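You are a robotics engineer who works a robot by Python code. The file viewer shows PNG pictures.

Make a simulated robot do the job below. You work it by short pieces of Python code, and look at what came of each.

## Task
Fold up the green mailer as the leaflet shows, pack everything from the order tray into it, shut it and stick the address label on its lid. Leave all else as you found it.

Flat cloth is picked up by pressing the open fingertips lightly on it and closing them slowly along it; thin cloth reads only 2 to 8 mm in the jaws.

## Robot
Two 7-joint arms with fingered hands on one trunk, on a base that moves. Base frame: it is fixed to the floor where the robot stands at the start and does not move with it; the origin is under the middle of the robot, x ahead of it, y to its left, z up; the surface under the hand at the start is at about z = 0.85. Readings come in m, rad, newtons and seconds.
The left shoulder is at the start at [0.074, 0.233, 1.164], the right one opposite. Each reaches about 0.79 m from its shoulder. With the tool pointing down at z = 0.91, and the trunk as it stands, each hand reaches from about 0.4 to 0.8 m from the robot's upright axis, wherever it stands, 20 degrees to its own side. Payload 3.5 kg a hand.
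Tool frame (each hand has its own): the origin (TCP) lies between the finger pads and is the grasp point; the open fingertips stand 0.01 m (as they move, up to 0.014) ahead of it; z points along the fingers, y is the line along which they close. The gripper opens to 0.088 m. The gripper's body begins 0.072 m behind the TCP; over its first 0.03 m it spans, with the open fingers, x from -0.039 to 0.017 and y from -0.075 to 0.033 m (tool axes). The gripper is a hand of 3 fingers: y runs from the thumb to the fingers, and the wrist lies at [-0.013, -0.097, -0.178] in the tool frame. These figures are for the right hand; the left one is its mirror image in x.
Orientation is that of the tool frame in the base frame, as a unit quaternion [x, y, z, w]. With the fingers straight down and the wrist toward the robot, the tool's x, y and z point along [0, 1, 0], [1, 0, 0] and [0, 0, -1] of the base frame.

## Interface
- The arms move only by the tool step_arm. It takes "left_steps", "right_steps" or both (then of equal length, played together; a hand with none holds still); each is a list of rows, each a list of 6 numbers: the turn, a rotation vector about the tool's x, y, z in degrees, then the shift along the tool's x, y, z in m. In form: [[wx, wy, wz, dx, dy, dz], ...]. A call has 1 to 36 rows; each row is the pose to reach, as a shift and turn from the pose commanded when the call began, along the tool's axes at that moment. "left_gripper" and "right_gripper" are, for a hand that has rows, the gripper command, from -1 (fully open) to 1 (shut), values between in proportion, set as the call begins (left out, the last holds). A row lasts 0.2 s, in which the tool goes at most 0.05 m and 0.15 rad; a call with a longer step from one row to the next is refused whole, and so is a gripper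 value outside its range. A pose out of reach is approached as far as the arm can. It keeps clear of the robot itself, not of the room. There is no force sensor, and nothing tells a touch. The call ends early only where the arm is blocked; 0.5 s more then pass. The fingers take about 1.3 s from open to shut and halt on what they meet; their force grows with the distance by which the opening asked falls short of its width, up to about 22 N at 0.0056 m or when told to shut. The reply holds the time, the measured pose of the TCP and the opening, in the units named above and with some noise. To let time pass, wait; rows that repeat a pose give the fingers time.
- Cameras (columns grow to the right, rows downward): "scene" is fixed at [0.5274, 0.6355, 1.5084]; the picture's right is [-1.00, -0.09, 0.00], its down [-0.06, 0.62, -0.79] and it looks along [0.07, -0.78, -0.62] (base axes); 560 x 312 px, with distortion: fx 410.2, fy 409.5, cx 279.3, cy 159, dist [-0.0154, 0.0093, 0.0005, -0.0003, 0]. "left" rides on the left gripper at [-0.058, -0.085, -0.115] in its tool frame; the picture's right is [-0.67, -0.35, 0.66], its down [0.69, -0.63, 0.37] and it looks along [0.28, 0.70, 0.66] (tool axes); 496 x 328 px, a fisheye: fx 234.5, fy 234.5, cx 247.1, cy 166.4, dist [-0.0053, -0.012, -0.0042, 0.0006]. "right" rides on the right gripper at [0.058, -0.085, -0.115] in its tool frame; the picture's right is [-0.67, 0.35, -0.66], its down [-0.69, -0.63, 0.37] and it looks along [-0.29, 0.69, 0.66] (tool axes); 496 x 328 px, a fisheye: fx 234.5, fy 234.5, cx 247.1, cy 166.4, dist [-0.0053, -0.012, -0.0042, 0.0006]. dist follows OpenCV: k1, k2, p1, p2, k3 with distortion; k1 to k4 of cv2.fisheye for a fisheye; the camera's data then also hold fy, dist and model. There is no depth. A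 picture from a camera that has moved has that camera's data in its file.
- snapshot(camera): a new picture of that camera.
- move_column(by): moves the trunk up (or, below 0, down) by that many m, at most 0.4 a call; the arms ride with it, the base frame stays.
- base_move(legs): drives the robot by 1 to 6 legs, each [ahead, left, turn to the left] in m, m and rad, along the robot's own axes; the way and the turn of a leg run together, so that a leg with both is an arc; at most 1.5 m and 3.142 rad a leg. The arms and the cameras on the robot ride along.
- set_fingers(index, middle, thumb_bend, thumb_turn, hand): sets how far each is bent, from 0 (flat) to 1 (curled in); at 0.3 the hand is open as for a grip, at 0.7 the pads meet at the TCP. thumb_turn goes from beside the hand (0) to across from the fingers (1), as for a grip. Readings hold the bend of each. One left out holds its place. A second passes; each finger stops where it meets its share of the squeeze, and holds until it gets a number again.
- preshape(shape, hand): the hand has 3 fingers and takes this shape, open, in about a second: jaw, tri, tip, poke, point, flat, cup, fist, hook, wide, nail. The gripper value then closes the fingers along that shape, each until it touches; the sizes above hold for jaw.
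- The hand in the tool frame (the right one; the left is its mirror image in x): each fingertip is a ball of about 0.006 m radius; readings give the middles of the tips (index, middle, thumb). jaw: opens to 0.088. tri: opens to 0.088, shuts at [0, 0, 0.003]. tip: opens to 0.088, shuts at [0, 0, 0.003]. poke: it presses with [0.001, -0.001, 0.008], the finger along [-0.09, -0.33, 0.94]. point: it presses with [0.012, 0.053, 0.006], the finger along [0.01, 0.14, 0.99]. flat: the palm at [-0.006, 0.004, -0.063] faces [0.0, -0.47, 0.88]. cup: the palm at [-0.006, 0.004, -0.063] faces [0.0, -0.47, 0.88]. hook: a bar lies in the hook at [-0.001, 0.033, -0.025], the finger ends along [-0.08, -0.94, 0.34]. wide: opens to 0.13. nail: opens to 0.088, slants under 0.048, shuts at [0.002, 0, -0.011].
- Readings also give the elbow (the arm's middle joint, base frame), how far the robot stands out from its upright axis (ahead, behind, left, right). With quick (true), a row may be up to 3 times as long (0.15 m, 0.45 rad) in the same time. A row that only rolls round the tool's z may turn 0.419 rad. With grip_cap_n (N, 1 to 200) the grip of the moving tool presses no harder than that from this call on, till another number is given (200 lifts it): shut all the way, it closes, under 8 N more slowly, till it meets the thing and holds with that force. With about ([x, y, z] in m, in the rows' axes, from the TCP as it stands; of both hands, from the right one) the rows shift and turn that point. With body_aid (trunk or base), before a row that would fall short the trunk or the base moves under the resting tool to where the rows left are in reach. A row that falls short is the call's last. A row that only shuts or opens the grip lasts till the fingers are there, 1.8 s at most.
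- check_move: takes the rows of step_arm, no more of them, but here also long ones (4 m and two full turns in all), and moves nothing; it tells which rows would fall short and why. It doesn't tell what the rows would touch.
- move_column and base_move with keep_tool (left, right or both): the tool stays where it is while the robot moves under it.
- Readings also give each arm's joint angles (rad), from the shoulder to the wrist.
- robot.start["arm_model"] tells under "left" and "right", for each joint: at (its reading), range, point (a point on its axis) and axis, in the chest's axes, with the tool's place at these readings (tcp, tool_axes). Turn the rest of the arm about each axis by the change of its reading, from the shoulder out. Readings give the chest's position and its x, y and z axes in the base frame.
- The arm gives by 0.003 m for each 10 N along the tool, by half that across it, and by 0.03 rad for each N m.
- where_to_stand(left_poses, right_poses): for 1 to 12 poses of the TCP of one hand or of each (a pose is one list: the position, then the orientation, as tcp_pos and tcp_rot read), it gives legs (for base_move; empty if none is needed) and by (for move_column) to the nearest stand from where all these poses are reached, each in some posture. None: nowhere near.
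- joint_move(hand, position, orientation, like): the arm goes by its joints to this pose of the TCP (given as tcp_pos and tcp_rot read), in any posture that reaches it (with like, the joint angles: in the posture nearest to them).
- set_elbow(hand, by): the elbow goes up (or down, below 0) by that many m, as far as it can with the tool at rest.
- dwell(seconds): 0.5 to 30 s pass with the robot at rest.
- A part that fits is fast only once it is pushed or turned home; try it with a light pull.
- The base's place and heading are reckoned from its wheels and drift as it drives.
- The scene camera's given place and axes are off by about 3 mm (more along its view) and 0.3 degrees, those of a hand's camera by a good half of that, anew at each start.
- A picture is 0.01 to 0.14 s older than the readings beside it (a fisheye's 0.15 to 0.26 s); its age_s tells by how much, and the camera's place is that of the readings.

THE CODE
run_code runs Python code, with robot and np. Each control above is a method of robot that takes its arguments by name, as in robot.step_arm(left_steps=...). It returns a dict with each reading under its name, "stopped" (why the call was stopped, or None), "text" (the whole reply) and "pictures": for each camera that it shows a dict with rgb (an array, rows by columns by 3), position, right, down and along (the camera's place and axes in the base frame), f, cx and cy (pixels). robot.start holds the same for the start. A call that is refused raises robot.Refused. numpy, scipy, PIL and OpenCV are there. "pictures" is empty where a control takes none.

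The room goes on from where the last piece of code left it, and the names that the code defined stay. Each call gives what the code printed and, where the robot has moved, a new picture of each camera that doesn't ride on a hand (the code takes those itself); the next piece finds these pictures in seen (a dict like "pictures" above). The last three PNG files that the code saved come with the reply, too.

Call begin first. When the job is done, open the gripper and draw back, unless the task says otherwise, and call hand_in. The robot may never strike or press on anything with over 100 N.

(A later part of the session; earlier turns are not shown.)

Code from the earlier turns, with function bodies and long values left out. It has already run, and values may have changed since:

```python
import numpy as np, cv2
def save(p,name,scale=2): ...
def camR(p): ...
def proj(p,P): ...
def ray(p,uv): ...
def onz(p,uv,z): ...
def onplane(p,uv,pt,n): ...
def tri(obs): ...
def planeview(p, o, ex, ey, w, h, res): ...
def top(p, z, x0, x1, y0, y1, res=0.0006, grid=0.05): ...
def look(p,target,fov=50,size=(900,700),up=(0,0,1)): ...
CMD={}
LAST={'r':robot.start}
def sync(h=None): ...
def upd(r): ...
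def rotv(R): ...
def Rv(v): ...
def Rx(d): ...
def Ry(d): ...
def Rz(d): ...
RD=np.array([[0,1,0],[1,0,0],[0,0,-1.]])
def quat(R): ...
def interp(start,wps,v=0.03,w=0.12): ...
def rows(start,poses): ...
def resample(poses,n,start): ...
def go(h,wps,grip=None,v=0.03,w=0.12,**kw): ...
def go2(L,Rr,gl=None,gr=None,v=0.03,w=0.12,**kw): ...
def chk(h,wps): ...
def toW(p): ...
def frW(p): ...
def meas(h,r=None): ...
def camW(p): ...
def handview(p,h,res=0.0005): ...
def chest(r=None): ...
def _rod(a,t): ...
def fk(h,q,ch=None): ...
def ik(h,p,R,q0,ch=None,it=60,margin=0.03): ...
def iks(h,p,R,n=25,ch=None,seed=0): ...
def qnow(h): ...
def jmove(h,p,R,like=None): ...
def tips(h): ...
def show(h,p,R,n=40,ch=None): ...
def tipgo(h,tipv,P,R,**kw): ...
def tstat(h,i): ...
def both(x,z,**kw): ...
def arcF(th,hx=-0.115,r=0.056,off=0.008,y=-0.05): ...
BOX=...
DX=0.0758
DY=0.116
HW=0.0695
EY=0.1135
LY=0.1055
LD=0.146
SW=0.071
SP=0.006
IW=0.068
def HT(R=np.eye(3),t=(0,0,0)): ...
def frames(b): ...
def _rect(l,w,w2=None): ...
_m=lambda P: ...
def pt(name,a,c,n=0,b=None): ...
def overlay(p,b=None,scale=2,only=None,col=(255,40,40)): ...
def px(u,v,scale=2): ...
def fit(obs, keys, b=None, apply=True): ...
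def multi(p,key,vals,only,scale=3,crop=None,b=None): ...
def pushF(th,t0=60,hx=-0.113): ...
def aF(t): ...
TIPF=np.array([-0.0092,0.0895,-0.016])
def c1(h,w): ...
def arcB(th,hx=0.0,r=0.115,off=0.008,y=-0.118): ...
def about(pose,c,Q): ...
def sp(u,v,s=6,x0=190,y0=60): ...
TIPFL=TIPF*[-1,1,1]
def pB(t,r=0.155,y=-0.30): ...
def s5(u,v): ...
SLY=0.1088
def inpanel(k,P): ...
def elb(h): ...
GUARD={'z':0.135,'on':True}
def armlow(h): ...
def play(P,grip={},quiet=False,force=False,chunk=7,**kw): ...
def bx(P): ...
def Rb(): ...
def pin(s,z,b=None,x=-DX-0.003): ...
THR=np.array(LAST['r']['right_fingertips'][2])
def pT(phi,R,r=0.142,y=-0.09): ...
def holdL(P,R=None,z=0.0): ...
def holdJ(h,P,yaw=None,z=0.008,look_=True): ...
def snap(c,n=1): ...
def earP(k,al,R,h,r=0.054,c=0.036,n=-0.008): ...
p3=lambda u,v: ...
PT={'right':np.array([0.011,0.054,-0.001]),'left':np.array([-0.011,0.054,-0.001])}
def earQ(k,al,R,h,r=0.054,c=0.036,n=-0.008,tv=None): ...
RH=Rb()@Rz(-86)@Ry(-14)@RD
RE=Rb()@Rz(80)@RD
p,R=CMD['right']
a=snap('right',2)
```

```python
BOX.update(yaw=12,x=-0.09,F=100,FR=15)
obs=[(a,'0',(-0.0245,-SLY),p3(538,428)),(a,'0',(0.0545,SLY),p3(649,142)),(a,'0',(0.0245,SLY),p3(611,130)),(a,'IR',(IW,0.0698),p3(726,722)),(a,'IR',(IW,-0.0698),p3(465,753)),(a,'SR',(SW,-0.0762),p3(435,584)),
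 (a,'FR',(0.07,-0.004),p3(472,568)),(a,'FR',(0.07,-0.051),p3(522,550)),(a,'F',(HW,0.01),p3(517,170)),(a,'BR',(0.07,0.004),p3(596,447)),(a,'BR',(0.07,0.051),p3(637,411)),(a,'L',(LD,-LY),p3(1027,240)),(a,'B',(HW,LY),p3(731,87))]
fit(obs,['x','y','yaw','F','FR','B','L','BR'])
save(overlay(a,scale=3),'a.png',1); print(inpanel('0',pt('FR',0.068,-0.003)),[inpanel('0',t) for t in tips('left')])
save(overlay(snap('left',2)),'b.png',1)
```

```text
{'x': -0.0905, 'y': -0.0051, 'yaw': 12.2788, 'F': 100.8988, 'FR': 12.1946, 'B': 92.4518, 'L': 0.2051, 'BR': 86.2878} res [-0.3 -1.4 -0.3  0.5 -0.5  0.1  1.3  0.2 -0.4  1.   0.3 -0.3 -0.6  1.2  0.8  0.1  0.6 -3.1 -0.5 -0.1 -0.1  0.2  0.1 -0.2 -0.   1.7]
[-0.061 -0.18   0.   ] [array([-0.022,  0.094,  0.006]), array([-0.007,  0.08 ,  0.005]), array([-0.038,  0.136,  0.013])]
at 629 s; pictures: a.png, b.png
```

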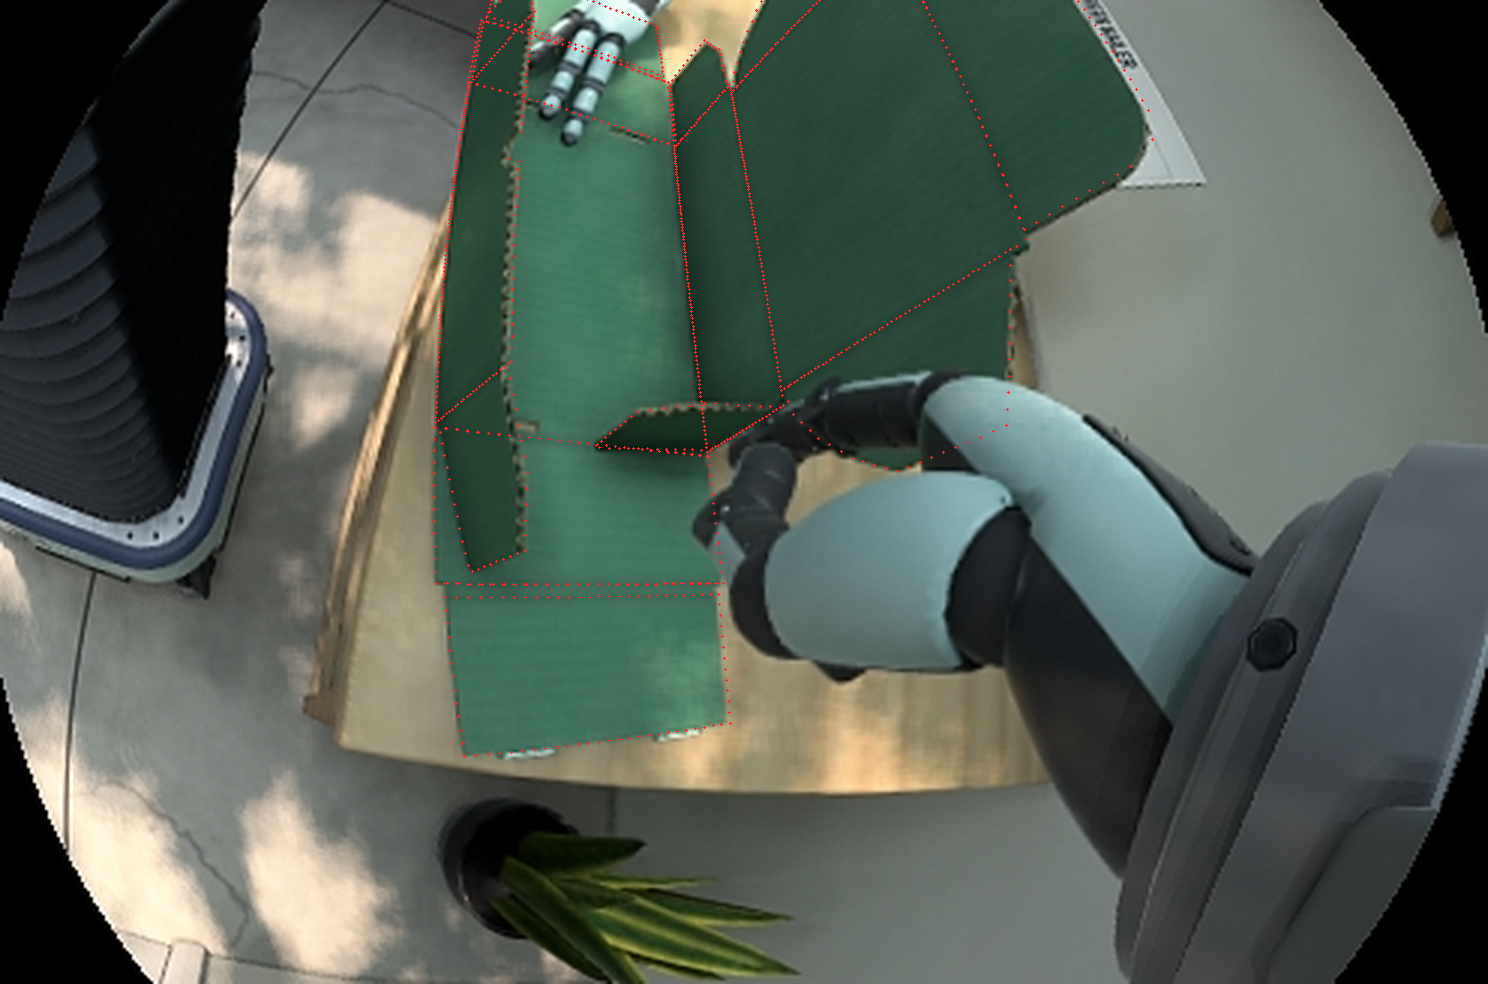

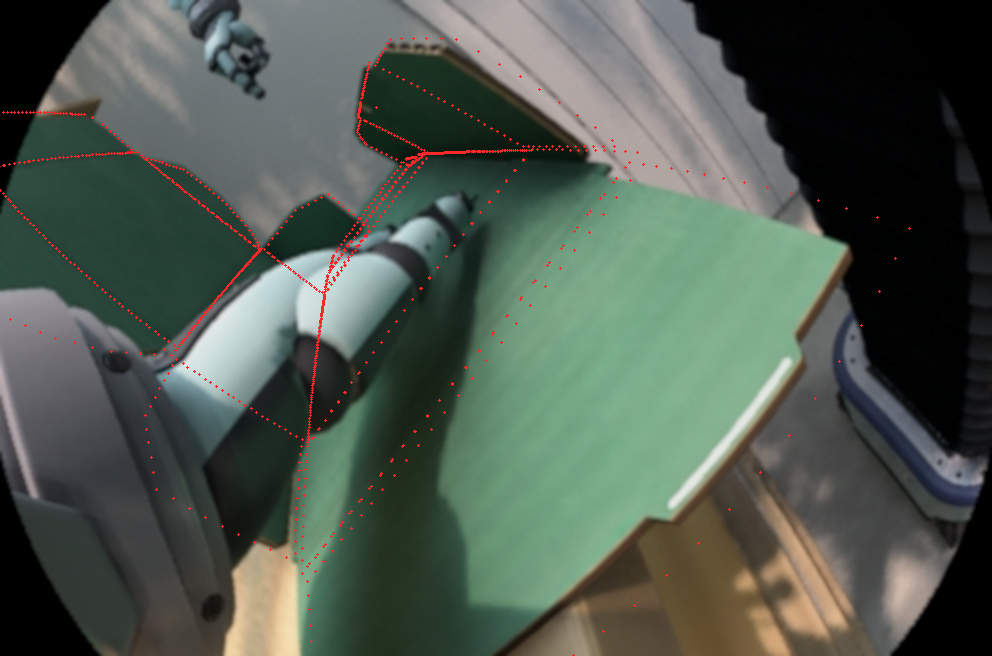

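```python
import inspect
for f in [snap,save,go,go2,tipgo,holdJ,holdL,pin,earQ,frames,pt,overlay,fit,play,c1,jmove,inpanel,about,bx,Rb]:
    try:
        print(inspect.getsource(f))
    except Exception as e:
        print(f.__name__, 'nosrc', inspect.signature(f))
print(BOX)
ps=snap('scene',1) if True else None
save(ps,'s.png',2)
```

```text
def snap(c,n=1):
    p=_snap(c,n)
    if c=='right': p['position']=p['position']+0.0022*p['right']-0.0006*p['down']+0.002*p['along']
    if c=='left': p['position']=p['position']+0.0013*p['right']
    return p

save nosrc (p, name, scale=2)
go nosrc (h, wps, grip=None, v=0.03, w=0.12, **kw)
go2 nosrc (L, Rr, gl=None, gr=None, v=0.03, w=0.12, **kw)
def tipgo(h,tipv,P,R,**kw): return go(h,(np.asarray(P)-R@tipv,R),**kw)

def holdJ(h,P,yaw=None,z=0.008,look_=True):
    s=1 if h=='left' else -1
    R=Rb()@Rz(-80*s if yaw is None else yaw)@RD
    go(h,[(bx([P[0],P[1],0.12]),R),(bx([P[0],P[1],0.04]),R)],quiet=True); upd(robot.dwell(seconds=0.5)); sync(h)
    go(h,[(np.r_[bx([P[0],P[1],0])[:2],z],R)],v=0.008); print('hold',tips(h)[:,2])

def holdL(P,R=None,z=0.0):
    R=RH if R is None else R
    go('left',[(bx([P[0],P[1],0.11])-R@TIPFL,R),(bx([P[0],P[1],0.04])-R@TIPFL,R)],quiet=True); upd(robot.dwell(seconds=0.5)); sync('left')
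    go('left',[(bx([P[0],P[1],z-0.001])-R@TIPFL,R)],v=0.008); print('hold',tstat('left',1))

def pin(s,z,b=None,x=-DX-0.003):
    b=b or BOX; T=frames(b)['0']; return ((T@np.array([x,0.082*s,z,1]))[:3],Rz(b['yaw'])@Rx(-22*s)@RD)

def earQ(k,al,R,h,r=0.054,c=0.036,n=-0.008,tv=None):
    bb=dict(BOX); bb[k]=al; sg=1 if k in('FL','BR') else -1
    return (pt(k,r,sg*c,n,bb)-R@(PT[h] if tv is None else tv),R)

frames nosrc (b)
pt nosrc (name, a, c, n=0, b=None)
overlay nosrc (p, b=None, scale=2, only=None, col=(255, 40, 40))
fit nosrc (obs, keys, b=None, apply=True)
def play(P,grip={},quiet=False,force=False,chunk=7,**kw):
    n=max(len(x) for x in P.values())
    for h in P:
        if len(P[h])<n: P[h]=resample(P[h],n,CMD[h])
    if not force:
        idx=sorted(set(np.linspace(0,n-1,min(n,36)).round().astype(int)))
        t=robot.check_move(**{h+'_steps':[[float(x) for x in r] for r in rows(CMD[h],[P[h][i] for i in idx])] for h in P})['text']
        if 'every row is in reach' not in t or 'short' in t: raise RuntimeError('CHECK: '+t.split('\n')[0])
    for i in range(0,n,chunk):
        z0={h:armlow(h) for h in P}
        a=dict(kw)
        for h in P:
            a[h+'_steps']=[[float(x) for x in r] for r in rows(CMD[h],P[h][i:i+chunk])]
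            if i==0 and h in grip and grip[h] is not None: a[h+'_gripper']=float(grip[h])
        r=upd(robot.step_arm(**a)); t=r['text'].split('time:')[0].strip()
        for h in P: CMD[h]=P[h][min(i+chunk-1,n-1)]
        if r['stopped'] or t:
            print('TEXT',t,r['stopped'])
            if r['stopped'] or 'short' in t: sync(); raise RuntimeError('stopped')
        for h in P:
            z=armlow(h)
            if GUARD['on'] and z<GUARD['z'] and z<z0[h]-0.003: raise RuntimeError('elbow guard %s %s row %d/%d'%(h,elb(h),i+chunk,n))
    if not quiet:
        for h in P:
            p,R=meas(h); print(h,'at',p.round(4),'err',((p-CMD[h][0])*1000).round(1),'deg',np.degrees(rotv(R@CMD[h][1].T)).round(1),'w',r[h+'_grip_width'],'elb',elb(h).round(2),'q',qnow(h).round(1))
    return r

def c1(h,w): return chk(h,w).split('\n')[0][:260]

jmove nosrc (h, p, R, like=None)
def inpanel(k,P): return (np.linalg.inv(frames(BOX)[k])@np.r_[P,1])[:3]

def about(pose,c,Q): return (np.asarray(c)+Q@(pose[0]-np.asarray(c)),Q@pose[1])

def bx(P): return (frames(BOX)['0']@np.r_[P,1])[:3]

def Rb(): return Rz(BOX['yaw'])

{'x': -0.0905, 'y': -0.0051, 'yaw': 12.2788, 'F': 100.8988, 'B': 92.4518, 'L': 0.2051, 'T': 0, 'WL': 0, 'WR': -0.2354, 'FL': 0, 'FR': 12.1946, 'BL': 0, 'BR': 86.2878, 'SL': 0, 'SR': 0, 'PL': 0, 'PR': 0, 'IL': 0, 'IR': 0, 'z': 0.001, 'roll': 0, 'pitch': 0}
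at 629 s; pictures: s.png
```

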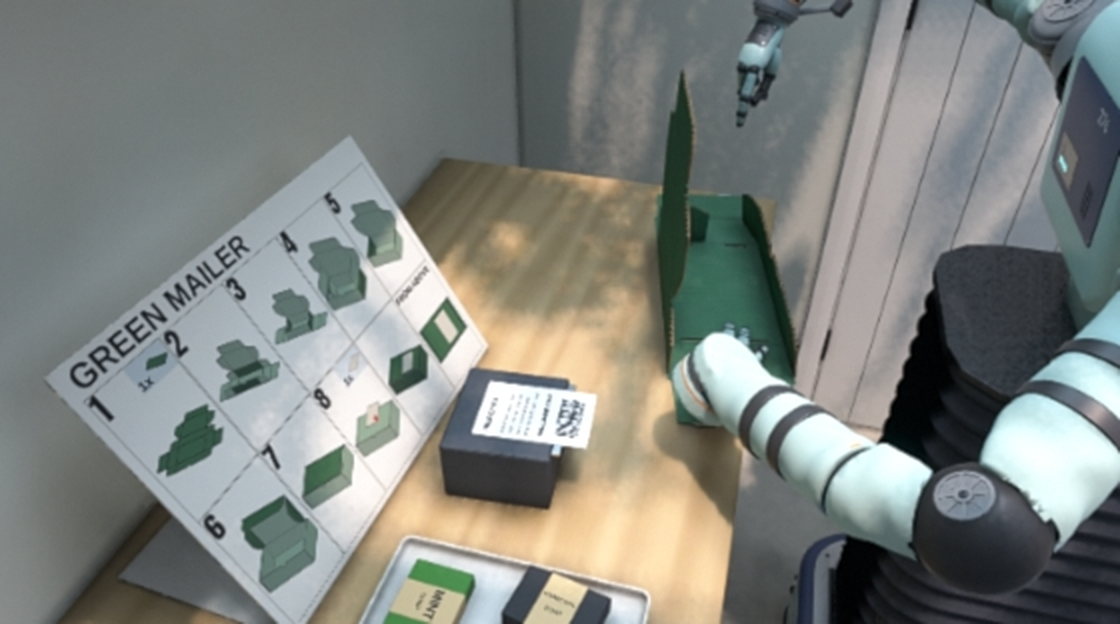

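```python
pr=snap('right',2); pl=snap('left',2)
def sv(p,name,scale=2,only=None):
    save(overlay(p,BOX,scale,only),name,1)
try:
    sv(pr,'r.png'); sv(pl,'l.png')
except Exception as e:
    print('err',e); save(pr,'r.png'); save(pl,'l.png')
print(meas('left'),meas('right'))
print(PT,TIPF,TIPFL,THR,GUARD,RH, DX,DY,HW,EY,LY,LD,SW,SP,IW,SLY)
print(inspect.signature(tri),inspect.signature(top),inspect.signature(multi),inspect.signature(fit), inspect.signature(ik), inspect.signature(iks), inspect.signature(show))
print(tips('left'),tips('right'))
for k,T in frames(BOX).items(): print(k,T[:3,3].round(3),T[:3,0].round(2),T[:3,1].round(2),T[:3,2].round(2))
```

```text
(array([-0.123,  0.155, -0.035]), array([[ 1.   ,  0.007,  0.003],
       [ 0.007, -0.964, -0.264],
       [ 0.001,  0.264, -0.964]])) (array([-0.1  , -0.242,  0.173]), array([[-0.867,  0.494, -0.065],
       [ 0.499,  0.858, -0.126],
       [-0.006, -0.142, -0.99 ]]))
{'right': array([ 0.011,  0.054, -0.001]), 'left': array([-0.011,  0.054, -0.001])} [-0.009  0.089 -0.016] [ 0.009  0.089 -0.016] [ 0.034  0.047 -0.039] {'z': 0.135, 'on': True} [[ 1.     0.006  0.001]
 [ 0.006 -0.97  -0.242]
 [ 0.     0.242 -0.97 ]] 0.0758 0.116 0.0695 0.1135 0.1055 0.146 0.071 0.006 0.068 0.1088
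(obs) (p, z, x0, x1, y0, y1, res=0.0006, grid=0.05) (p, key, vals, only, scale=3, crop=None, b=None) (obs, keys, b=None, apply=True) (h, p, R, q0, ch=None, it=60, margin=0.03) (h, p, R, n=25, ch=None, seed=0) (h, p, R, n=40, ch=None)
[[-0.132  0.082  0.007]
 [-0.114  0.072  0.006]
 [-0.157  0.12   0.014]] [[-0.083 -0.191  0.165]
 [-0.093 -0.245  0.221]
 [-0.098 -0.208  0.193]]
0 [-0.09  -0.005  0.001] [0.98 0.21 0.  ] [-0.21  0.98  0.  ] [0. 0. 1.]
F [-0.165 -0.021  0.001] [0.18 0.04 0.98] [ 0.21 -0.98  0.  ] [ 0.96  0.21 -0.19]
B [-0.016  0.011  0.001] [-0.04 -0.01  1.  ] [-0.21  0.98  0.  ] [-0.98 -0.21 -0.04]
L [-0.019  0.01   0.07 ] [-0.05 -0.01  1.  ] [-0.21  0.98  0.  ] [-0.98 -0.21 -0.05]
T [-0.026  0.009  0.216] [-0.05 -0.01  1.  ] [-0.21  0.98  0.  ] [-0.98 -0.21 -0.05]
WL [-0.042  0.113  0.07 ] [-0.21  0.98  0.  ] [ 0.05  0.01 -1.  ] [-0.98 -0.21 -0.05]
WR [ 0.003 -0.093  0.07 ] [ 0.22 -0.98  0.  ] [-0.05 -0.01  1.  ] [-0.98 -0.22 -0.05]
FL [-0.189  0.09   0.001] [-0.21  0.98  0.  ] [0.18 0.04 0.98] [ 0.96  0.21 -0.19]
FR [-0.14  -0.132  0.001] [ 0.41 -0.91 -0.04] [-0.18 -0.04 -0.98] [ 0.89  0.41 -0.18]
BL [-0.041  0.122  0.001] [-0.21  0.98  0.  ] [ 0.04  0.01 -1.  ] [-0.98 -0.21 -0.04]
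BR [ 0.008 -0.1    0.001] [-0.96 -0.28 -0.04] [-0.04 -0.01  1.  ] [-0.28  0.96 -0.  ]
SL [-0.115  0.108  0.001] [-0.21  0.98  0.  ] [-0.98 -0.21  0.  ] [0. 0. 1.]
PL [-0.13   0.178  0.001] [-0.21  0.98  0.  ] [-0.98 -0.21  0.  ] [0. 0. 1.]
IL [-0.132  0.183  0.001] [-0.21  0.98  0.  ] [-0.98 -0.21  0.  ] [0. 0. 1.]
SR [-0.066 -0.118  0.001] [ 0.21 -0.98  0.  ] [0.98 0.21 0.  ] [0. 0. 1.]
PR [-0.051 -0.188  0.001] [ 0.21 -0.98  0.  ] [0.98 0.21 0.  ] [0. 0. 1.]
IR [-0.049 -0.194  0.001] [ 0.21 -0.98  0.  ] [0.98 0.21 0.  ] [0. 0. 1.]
at 629 s; pictures: r.png, l.png
```

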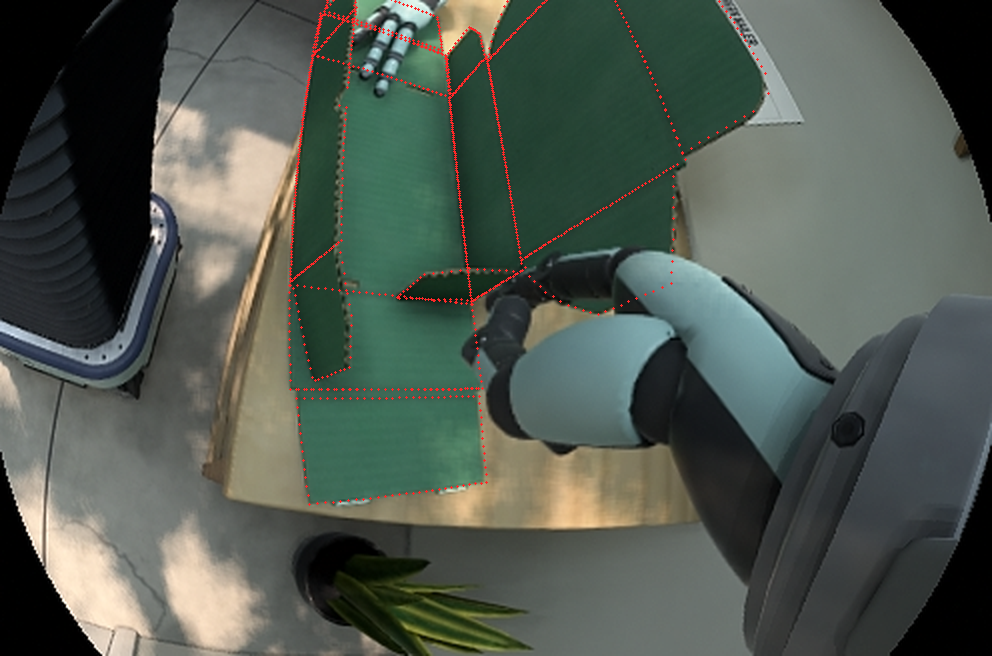

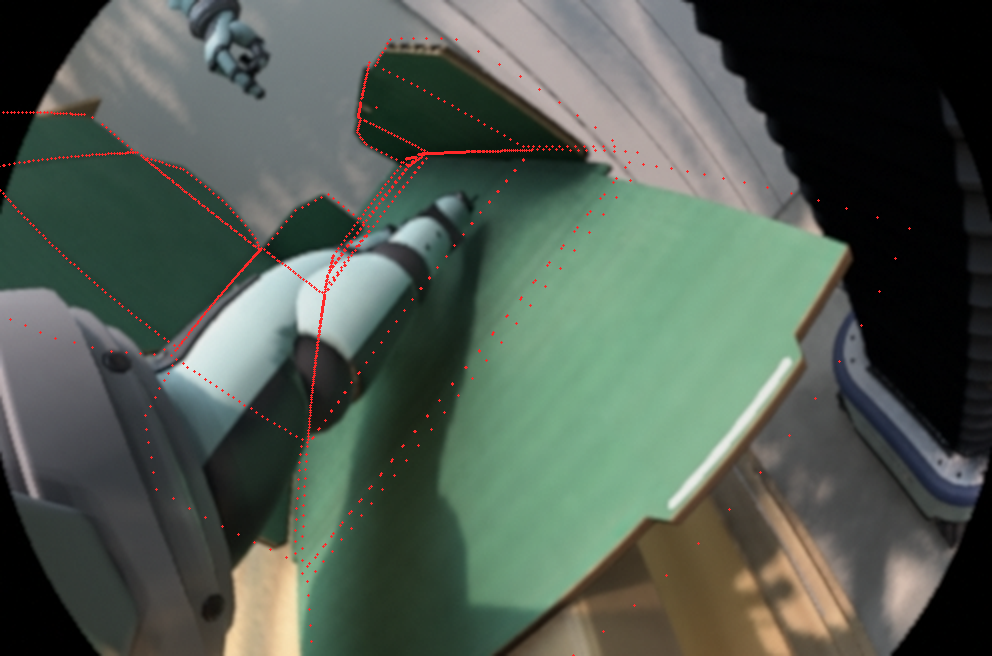

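```python
sync()
R=Rb()@Rz(50)@RD
tv=PT['right']
w=[(bx([-0.045,-0.05,0.14])-R@tv,R),(bx([-0.04,0.02,0.11])-R@tv,R),(bx([-0.04,0.02,0.055])-R@tv,R)]
print(c1('right',w))
go('right',w)
go('right',[(bx([-0.080,0.02,0.055])-R@tv,R)],v=0.008)
pr=snap('right',2); sv(pr,'r.png')
go('right',[(bx([-0.05,0.02,0.055])-R@tv,R)],v=0.01)
pl=snap('left',2); sv(pl,'l.png')
pr=snap('right',2); sv(pr,'r2.png')
```

```text
every row is in reach
right at [-0.152 -0.047  0.056] err [-2.5  0.1  0.7] deg [ 0.4  0.1 -0.1] w 0.0806 elb [-0.29 -0.41  0.22] q [ 0.9  1.  -1.   2.2  1.4 -1.2  0.6]
right at [-0.188 -0.055  0.055] err [0.  0.4 0.4] deg [ 0.2 -0.  -0.3] w 0.0 elb [-0.3  -0.42  0.22] q [ 0.8  1.1 -1.   2.4  1.3 -1.2  0.7]
right at [-0.158 -0.046  0.057] err [0.6 2.6 1.8] deg [ 0.3  0.2 -0. ] w 0.0 elb [-0.29 -0.41  0.23] q [ 0.9  1.  -1.   2.3  1.4 -1.2  0.6]
at 635 s; pictures: scene, r.png, l.png, r2.png
```

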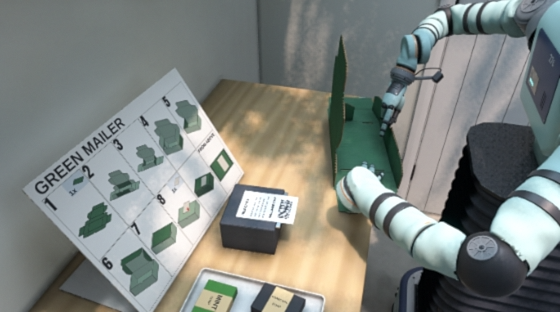

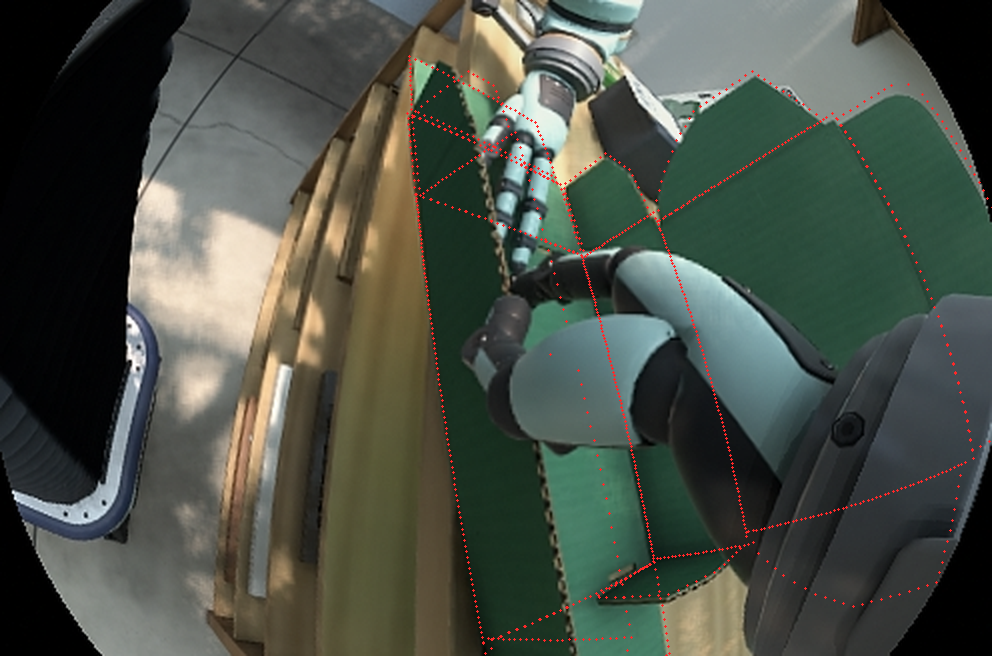

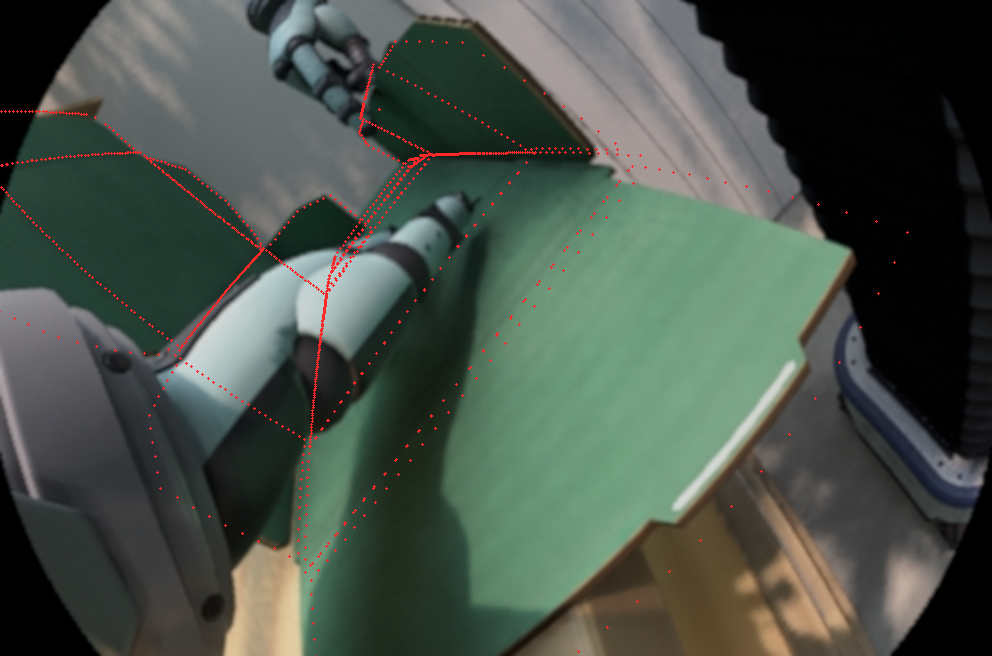

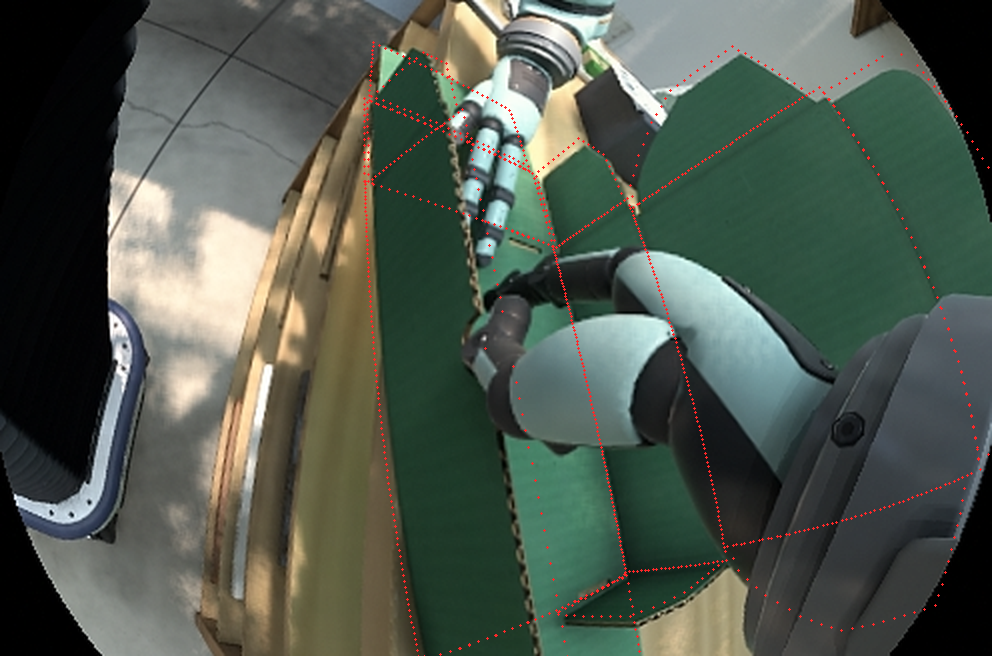

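```python
BOX['FR']=12
print(multi(pr,'F',[80,85,90,95],['F'],scale=2))
```

```text
[[[0 0 0]
  [0 0 0]
  [0 0 0]
  ...
  [0 1 0]
  [0 2 0]
  [0 2 0]]

 [[0 0 0]
  [0 0 0]
  [0 0 0]
  ...
  [0 1 0]
  [0 2 0]
  [0 2 0]]

 [[0 0 0]
  [0 0 0]
  [0 0 0]
  ...
  [0 0 0]
  [0 0 0]
  [0 0 0]]

 ...

 [[0 0 0]
  [0 0 0]
  [0 0 0]
  ...
  [0 0 0]
  [0 0 0]
  [0 0 0]]

 [[0 0 0]
  [0 0 0]
  [1 0 0]
  ...
  [1 0 0]
  [0 0 0]
  [0 0 0]]

 [[0 0 0]
  [0 0 0]
  [1 0 0]
  ...
  [1 0 0]
  [0 0 0]
  [0 0 0]]]
at 635 s; pictures: none, as the robot has not moved
```

```python
save(multi(pr,'F',[80,85,90,95],['F'],scale=2),'m.png',1)
```

```text
at 635 s; pictures: m.png
```

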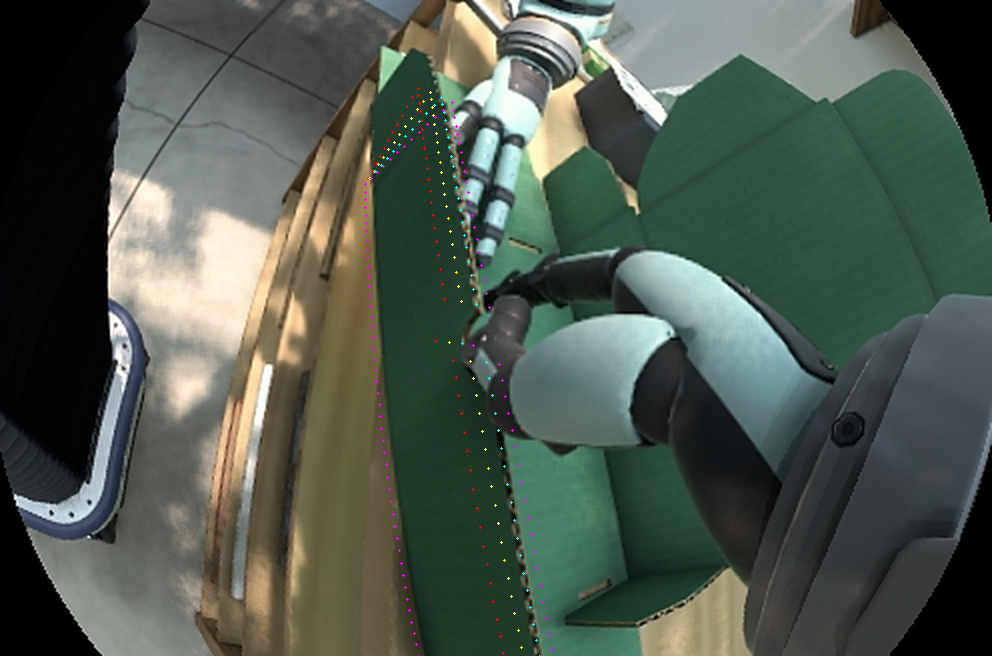

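```python
BOX['F']=89; BOX['x']+=0.001
R=Rb()@Rz(50)@RD
go('right',[(bx([-0.045,0.02,0.12])-R@tv,R),(bx([-0.06,-0.14,0.14])-R@tv,R)],quiet=True)
p,Rl=meas('left')
go('left',[(p+[0,0,0.03],Rl),(p+[-0.01,0.0,0.15],Rl)])
upd(robot.preshape(shape='jaw',hand='left')); sync('left')
def pinY(y,z,tilt,x=-DX-0.001): return (bx([x,y,z]),Rb()@Rx(tilt)@RD)
w=[pinY(0.06,0.15,-22)]
print(c1('left',w))
go('left',w,grip=-0.1)
pl=snap('left',2); sv(pl,'l.png')
```

```text
left at [-0.131  0.154  0.115] err [ 1.6 -2.  -2. ] deg [ 1.7  0.2 -0.5] w 0.0302 elb [-0.29  0.52  0.28] q [ 1.   1.2 -1.   2.   2.2 -1.  -0.5]
left hand would fall short: row 1 (row 1: joint 7 at its end (1 is at the shoulder); short by 0.003 m and 0.035 rad; another posture of the arm reaches the last pose; with body_aid the robot looks for a place from which the rows are in reach)
Traceback (most recent call last):
  File "code99", line 10, in <module>
    go('left',w,grip=-0.1)
    ~~^^^^^^^^^^^^^^^^^^^^
  File "code62", line 16, in play
    if 'every row is in reach' not in t or 'short' in t: raise RuntimeError('CHECK: '+t.split('\n')[0])
                                                         ^^^^^^^^^^^^^^^^^^^^^^^^^^^^^^^^^^^^^^^^^^^^^^
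RuntimeError: CHECK: left hand would fall short: row 15 (row 15: joint 7 at its end (1 is at the shoulder); short by 0.003 m and 0.052 rad; another posture of the arm reaches the last pose; with body_aid the robot looks for a place from which the rows are in reach)
at 641 s; pictures: scene
```

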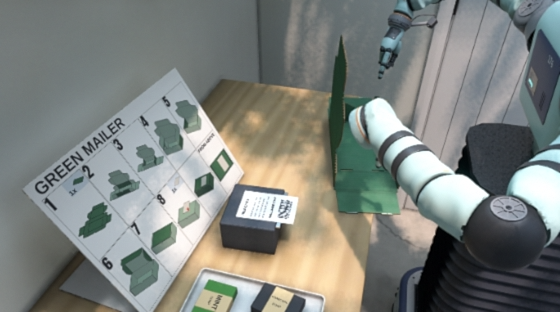

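```python
for y in (0.04,0.07):
  for tilt in (-22,-32,-42):
    for ry in (0,):
        w=[pinY(y,0.13,tilt),pinY(y,0.05,tilt)]
        print(y,tilt,c1('left',w)[:110])
print(chest(), qnow('left'), robot.start['arm_model']['left'].keys() if isinstance(robot.start['arm_model']['left'],dict) else None)
print([j['range'] for j in robot.start['arm_model']['left']['joints']] if 'joints' in robot.start['arm_model']['left'] else robot.start['arm_model']['left'])
```

```text
0.04 -22 every row is in reach
0.04 -32 every row is in reach
0.04 -42 every row is in reach
0.07 -22 every row is in reach
0.07 -32 every row is in reach
0.07 -42 left hand would fall short: row 1 (row 1: the arm would meet the robot's body; short by 0.017 m and 0.262 rad;
(array([-0.529,  0.043,  0.322]), array([[ 0.993,  0.006,  0.115],
       [-0.006,  1.   , -0.001],
       [-0.115,  0.   ,  0.993]])) [ 1.002  1.204 -0.953  2.04   2.225 -0.956 -0.531] dict_keys(['at', 'range', 'point', 'axis', 'slides', 'tcp', 'tool_axes'])
{'at': [1.79996, 0.89832, -1.16396, 2.07572, 1.88269, -1.99631, 2.21046], 'range': [[-1.15192, 2.96706], [-0.40143, 2.56563], [-2.56563, 2.56563], [0.03491, 2.51327], [-2.86234, 2.86234], [-2.86234, 2.86234], [-3.00197, 3.00197]], 'point': [[0.0364, 0.174, 0.0007], [0.0557, 0.2342, 0.024], [0.1283, 0.2779, 0.0555], [0.3096, 0.3544, 0.1362], [0.3332, 0.2631, 0.1539], [0.3279, 0.0692, 0.1651], [0.367, 0.0691, 0.1265]], 'axis': [[0.0008, -0.9556, -0.2947], [-0.2301, -0.2869, 0.9299], [-0.8036, -0.4829, -0.3478], [0.4285, -0.0639, -0.9013], [0.0273, 0.998, -0.0578], [-0.8445, 0.516, -0.1433], [-0.7111, 0.0007, 0.7031]], 'slides': [False, False, False, False, False, False, False], 'tcp': [0.4495, 0.0563, 0.0032], 'tool_axes': [[-0.0007, 1.0, -0.0017], [0.9895, 0.0009, 0.1448], [0.1448,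 -0.0016, -0.9895]]}
at 641 s; pictures: scene
```

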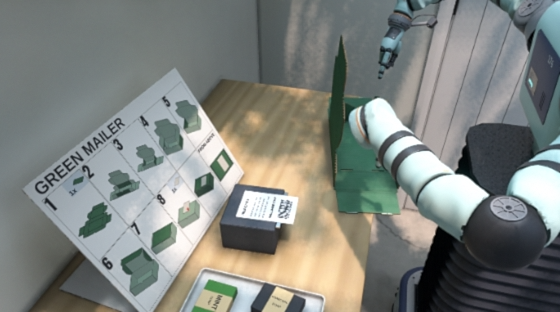

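```python
go('left',[pinY(0.04,0.11,-28)],grip=-0.1)
pl=snap('left',2); sv(pl,'l.png')
pr=snap('right',2); sv(pr,'r.png')
print(tips('left'))
```

```text
Traceback (most recent call last):
  File "code101", line 1, in <module>
    go('left',[pinY(0.04,0.11,-28)],grip=-0.1)
    ~~^^^^^^^^^^^^^^^^^^^^^^^^^^^^^^^^^^^^^^^^
  File "code62", line 30, in play
    if GUARD['on'] and z<GUARD['z'] and z<z0[h]-0.003: raise RuntimeError('elbow guard %s %s row %d/%d'%(h,elb(h),i+chunk,n))
                                                       ^^^^^^^^^^^^^^^^^^^^^^^^^^^^^^^^^^^^^^^^^^^^^^^^^^^^^^^^^^^^^^^^^^^^^^
RuntimeError: elbow guard left [-0.257  0.339  0.126] row 21/15
at 646 s; pictures: scene
```

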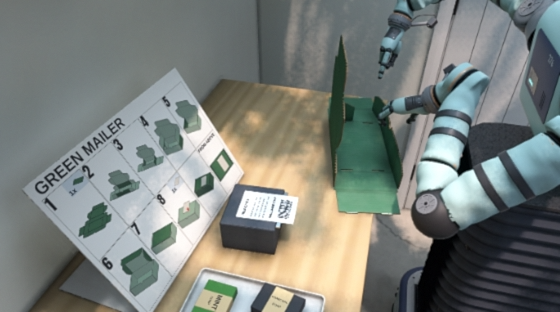

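```python
sync(); print(meas('left')[0],CMD['left'][0],pinY(0.04,0.11,-28)[0],qnow('left'),elb('left'))
pl=snap('left',2); sv(pl,'l.png')
pr=snap('right',2); sv(pr,'r.png')
for tilt in (-10,-22,-28):
    P=pinY(0.04,0.05,tilt); print(tilt); show('left',P[0],P[1],n=20)
```

```text
[-0.173  0.017  0.109] [-0.173  0.017  0.109] [-0.173  0.018  0.111] [ 0.853  0.389 -0.986  2.374  1.114 -2.407  2.731] [-0.257  0.339  0.126]
-10
    [ 0.12 -0.37 -0.69  2.12  0.04 -2.12  1.36] elbow [-0.47  0.16  0.05]
    [ 0.87  0.28 -1.09  2.16  1.3  -2.68  2.8 ] elbow [-0.26  0.31  0.12]
    [ 1.15  0.4  -1.3   2.16  1.39 -2.45  2.96] elbow [-0.21  0.32  0.19]
    [ 0.63  0.12 -0.92  2.15  1.88  2.7  -2.96] elbow [-0.32  0.28  0.07]
    [ 1.93  0.37 -1.92  2.16 -2.75  1.62 -0.93] elbow [-0.17  0.24  0.4 ]
-22
    [ 0.3  -0.01 -0.76  2.23  0.45 -2.16  1.84] elbow [-0.41  0.25  0.03]
    [-0.02 -0.37 -0.65  2.21  0.05 -1.86  1.23] elbow [-0.5   0.16  0.05]
    [ 1.23  0.54 -1.44  2.26  1.09 -2.07  2.97] elbow [-0.2   0.35  0.22]
    [ 0.48  0.16 -0.87  2.24  2.18  2.26 -2.61] elbow [-0.36  0.3   0.05]
    [ 0.82  0.4  -1.11  2.25  2.46  2.27 -2.15] elbow [-0.27  0.34  0.11]
    [ 2.34  0.13 -2.3   2.24 -2.83  1.14 -0.03] elbow [-0.23  0.15  0.48]
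-28
    [ 0.17 -0.07 -0.7   2.26  0.33 -1.95  1.64] elbow [-0.45  0.24  0.02]
    [ 0.4   0.18 -0.84  2.27  0.55 -2.07  2.05] elbow [-0.38  0.31  0.04]
    [ 1.17  0.58 -1.44  2.3   0.93 -1.96  2.94] elbow [-0.21  0.37  0.21]
    [ 0.41  0.2  -0.85  2.27  2.3   2.07 -2.47] elbow [-0.38  0.31  0.04]
    [ 0.93  0.52 -1.24  2.29  2.63  2.05 -1.79] elbow [-0.25  0.37  0.15]
at 646 s; pictures: l.png, r.png
```

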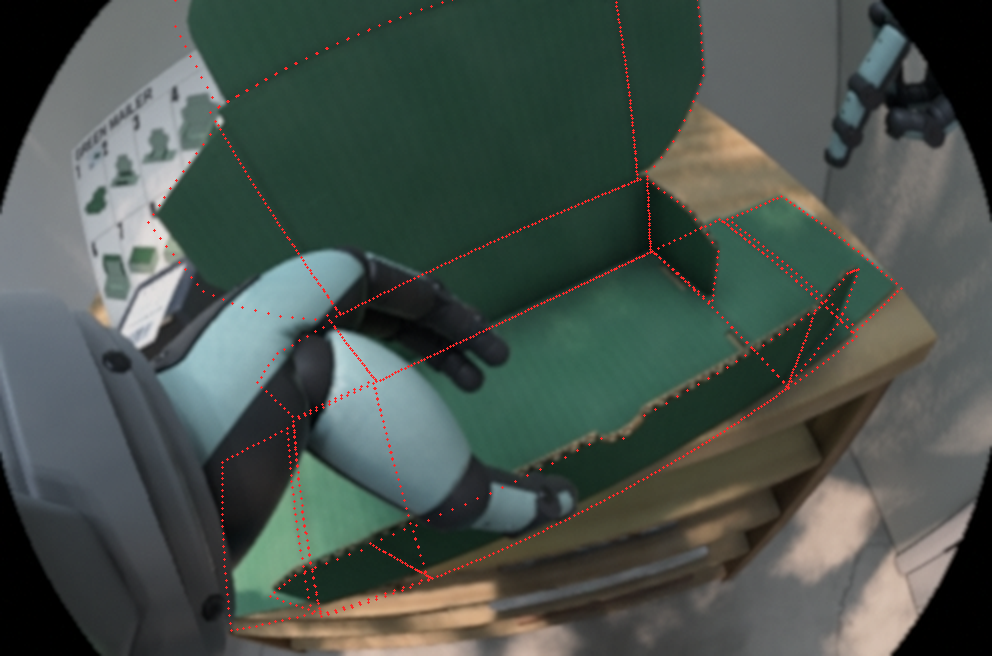

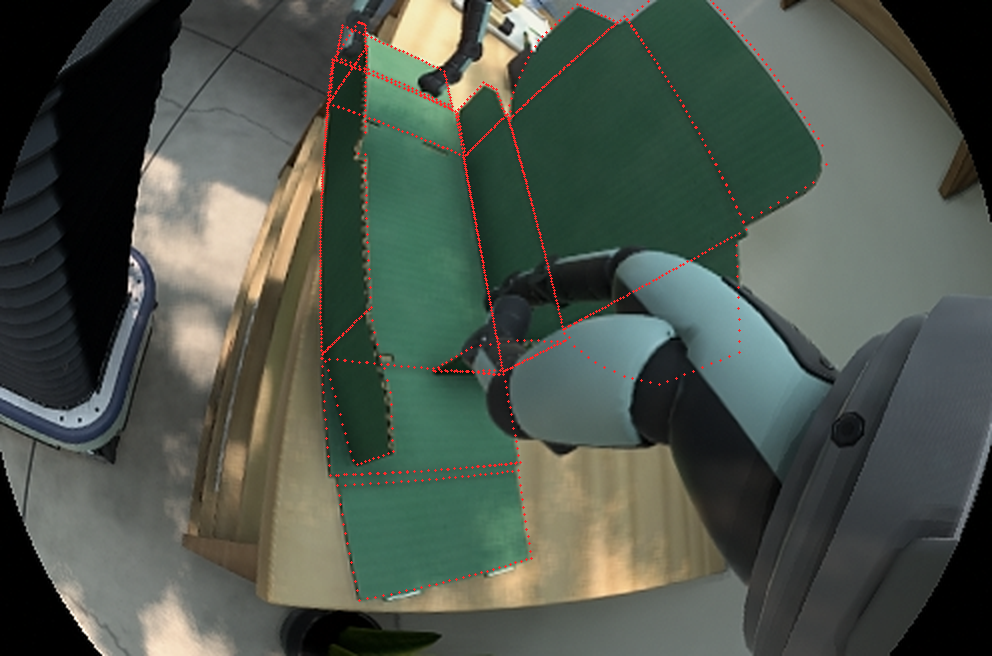

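```python
GUARD['z']=0.07
go('left',[pinY(0.04,0.05,-28,x=-DX-0.002)],v=0.015)
P=CMD['left']
go('left',[P,P],grip=1,grip_cap_n=20)
upd(robot.dwell(seconds=0.6))
print(LAST['left_grip_width'] if 'left_grip_width' in LAST else LAST.keys(), tips('left'))
pr=snap('right',2); sv(pr,'r.png')
pl=snap('left',2); sv(pl,'l.png')
```

```text
left at [-0.176  0.02   0.051] err [-1.9  2.4 -0.5] deg [-0.1  0.  -0.2] w 0.0485 elb [-0.28  0.37  0.11] q [ 0.8  0.5 -1.1  2.3  0.8 -2.1  2.6]
left at [-0.176  0.02   0.051] err [-2.2  2.3 -0.4] deg [-0.1  0.2 -0.3] w 0.0 elb [-0.28  0.37  0.11] q [ 0.8  0.5 -1.1  2.3  0.8 -2.1  2.6]
dict_keys(['r']) [[-0.172  0.015  0.051]
 [-0.174  0.027  0.043]
 [-0.183  0.018  0.048]]
at 650 s; pictures: scene, r.png, l.png
```

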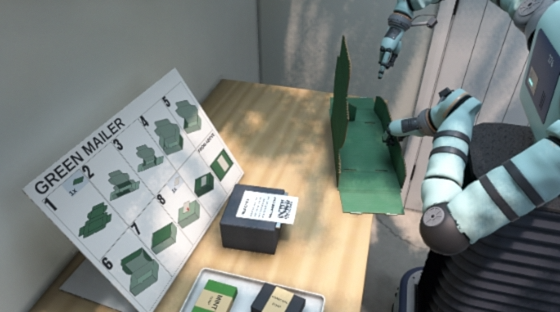

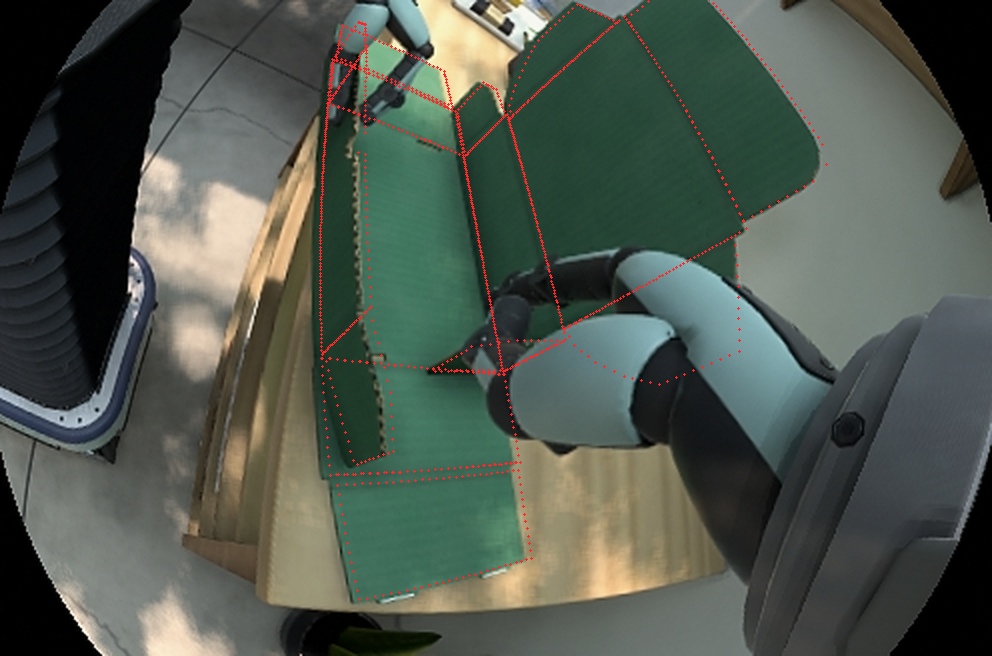

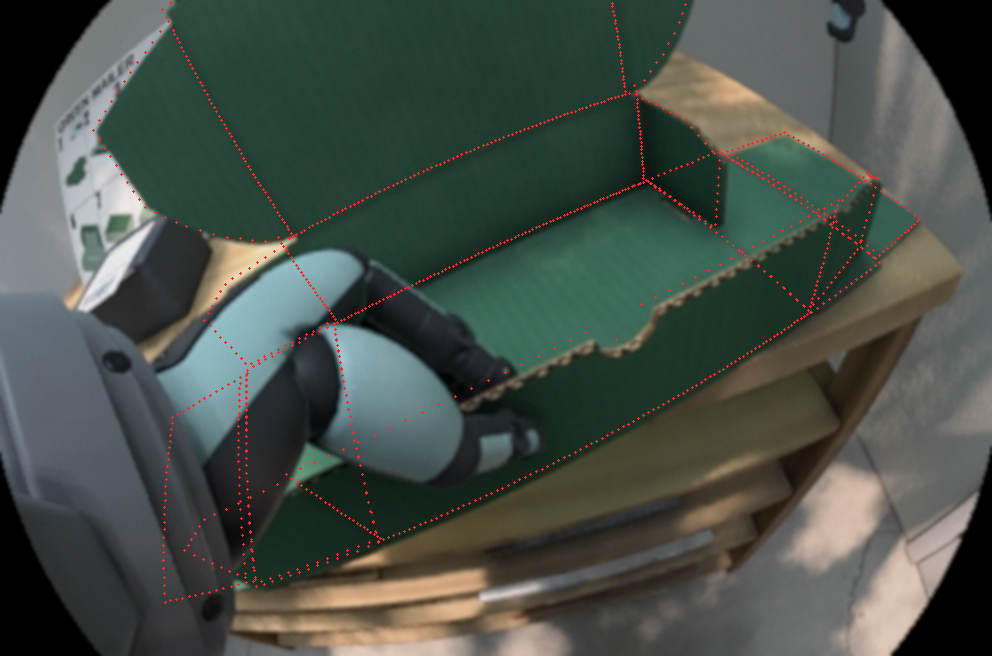

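```python
BOX['x']-=0.003; BOX['F']=88
RE=Rb()@Rz(70)@RD
P0=earQ('FR',-8,RE,'right')
w=[(P0[0]+[0,0,0.08],RE),P0]
print(c1('right',w+[earQ('FR',a,RE,'right') for a in range(0,135,15)]))
go('right',w,quiet=True)
go('right',[earQ('FR',a,RE,'right') for a in range(0,71,10)],v=0.012)
pl=snap('left',2); BOX['FR']=70; sv(pl,'l.png')
```

```text
every row is in reach
right at [-0.091 -0.206  0.038] err [-3.4 -3.2  0.6] deg [-0.3  0.3  0.2] w 0.0807 elb [-0.34 -0.45  0.25] q [ 0.8  1.2 -0.8  1.8  2.2 -1.3 -0.6]
at 655 s; pictures: scene, l.png
```

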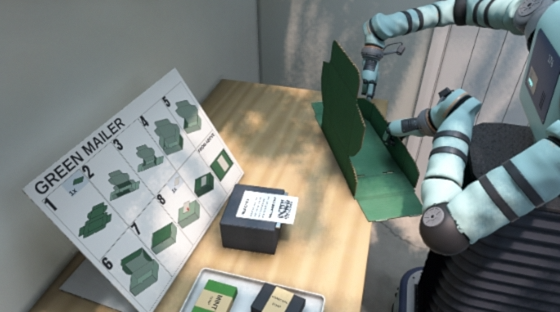

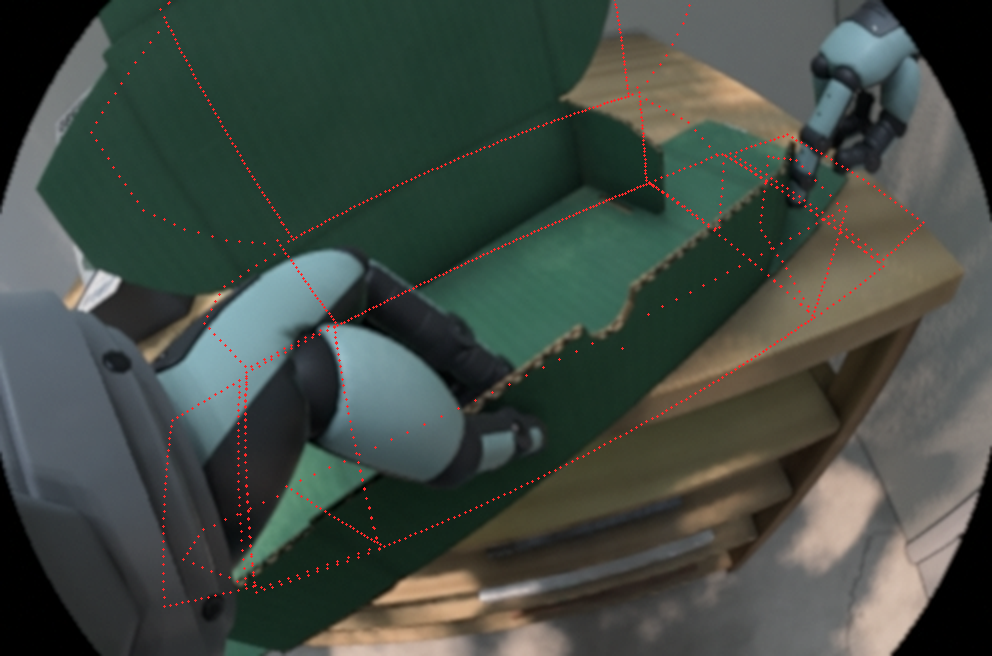

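```python
go('right',[earQ('FR',a,RE,'right') for a in (45,20,0)],v=0.02,quiet=True)
P=CMD['right']
go('right',[(P[0]+[0,0,0.04],P[1]),(bx([-0.06,-0.14,0.14])-R@tv,R)],quiet=True)
BOX['FR']=15
pr=snap('right',2); sv(pr,'r.png')
pl=snap('left',2); sv(pl,'l.png')
print(tips('left'))
```

```text
[[-0.172  0.011  0.05 ]
 [-0.176  0.023  0.045]
 [-0.183  0.013  0.05 ]]
at 658 s; pictures: scene, r.png, l.png
```

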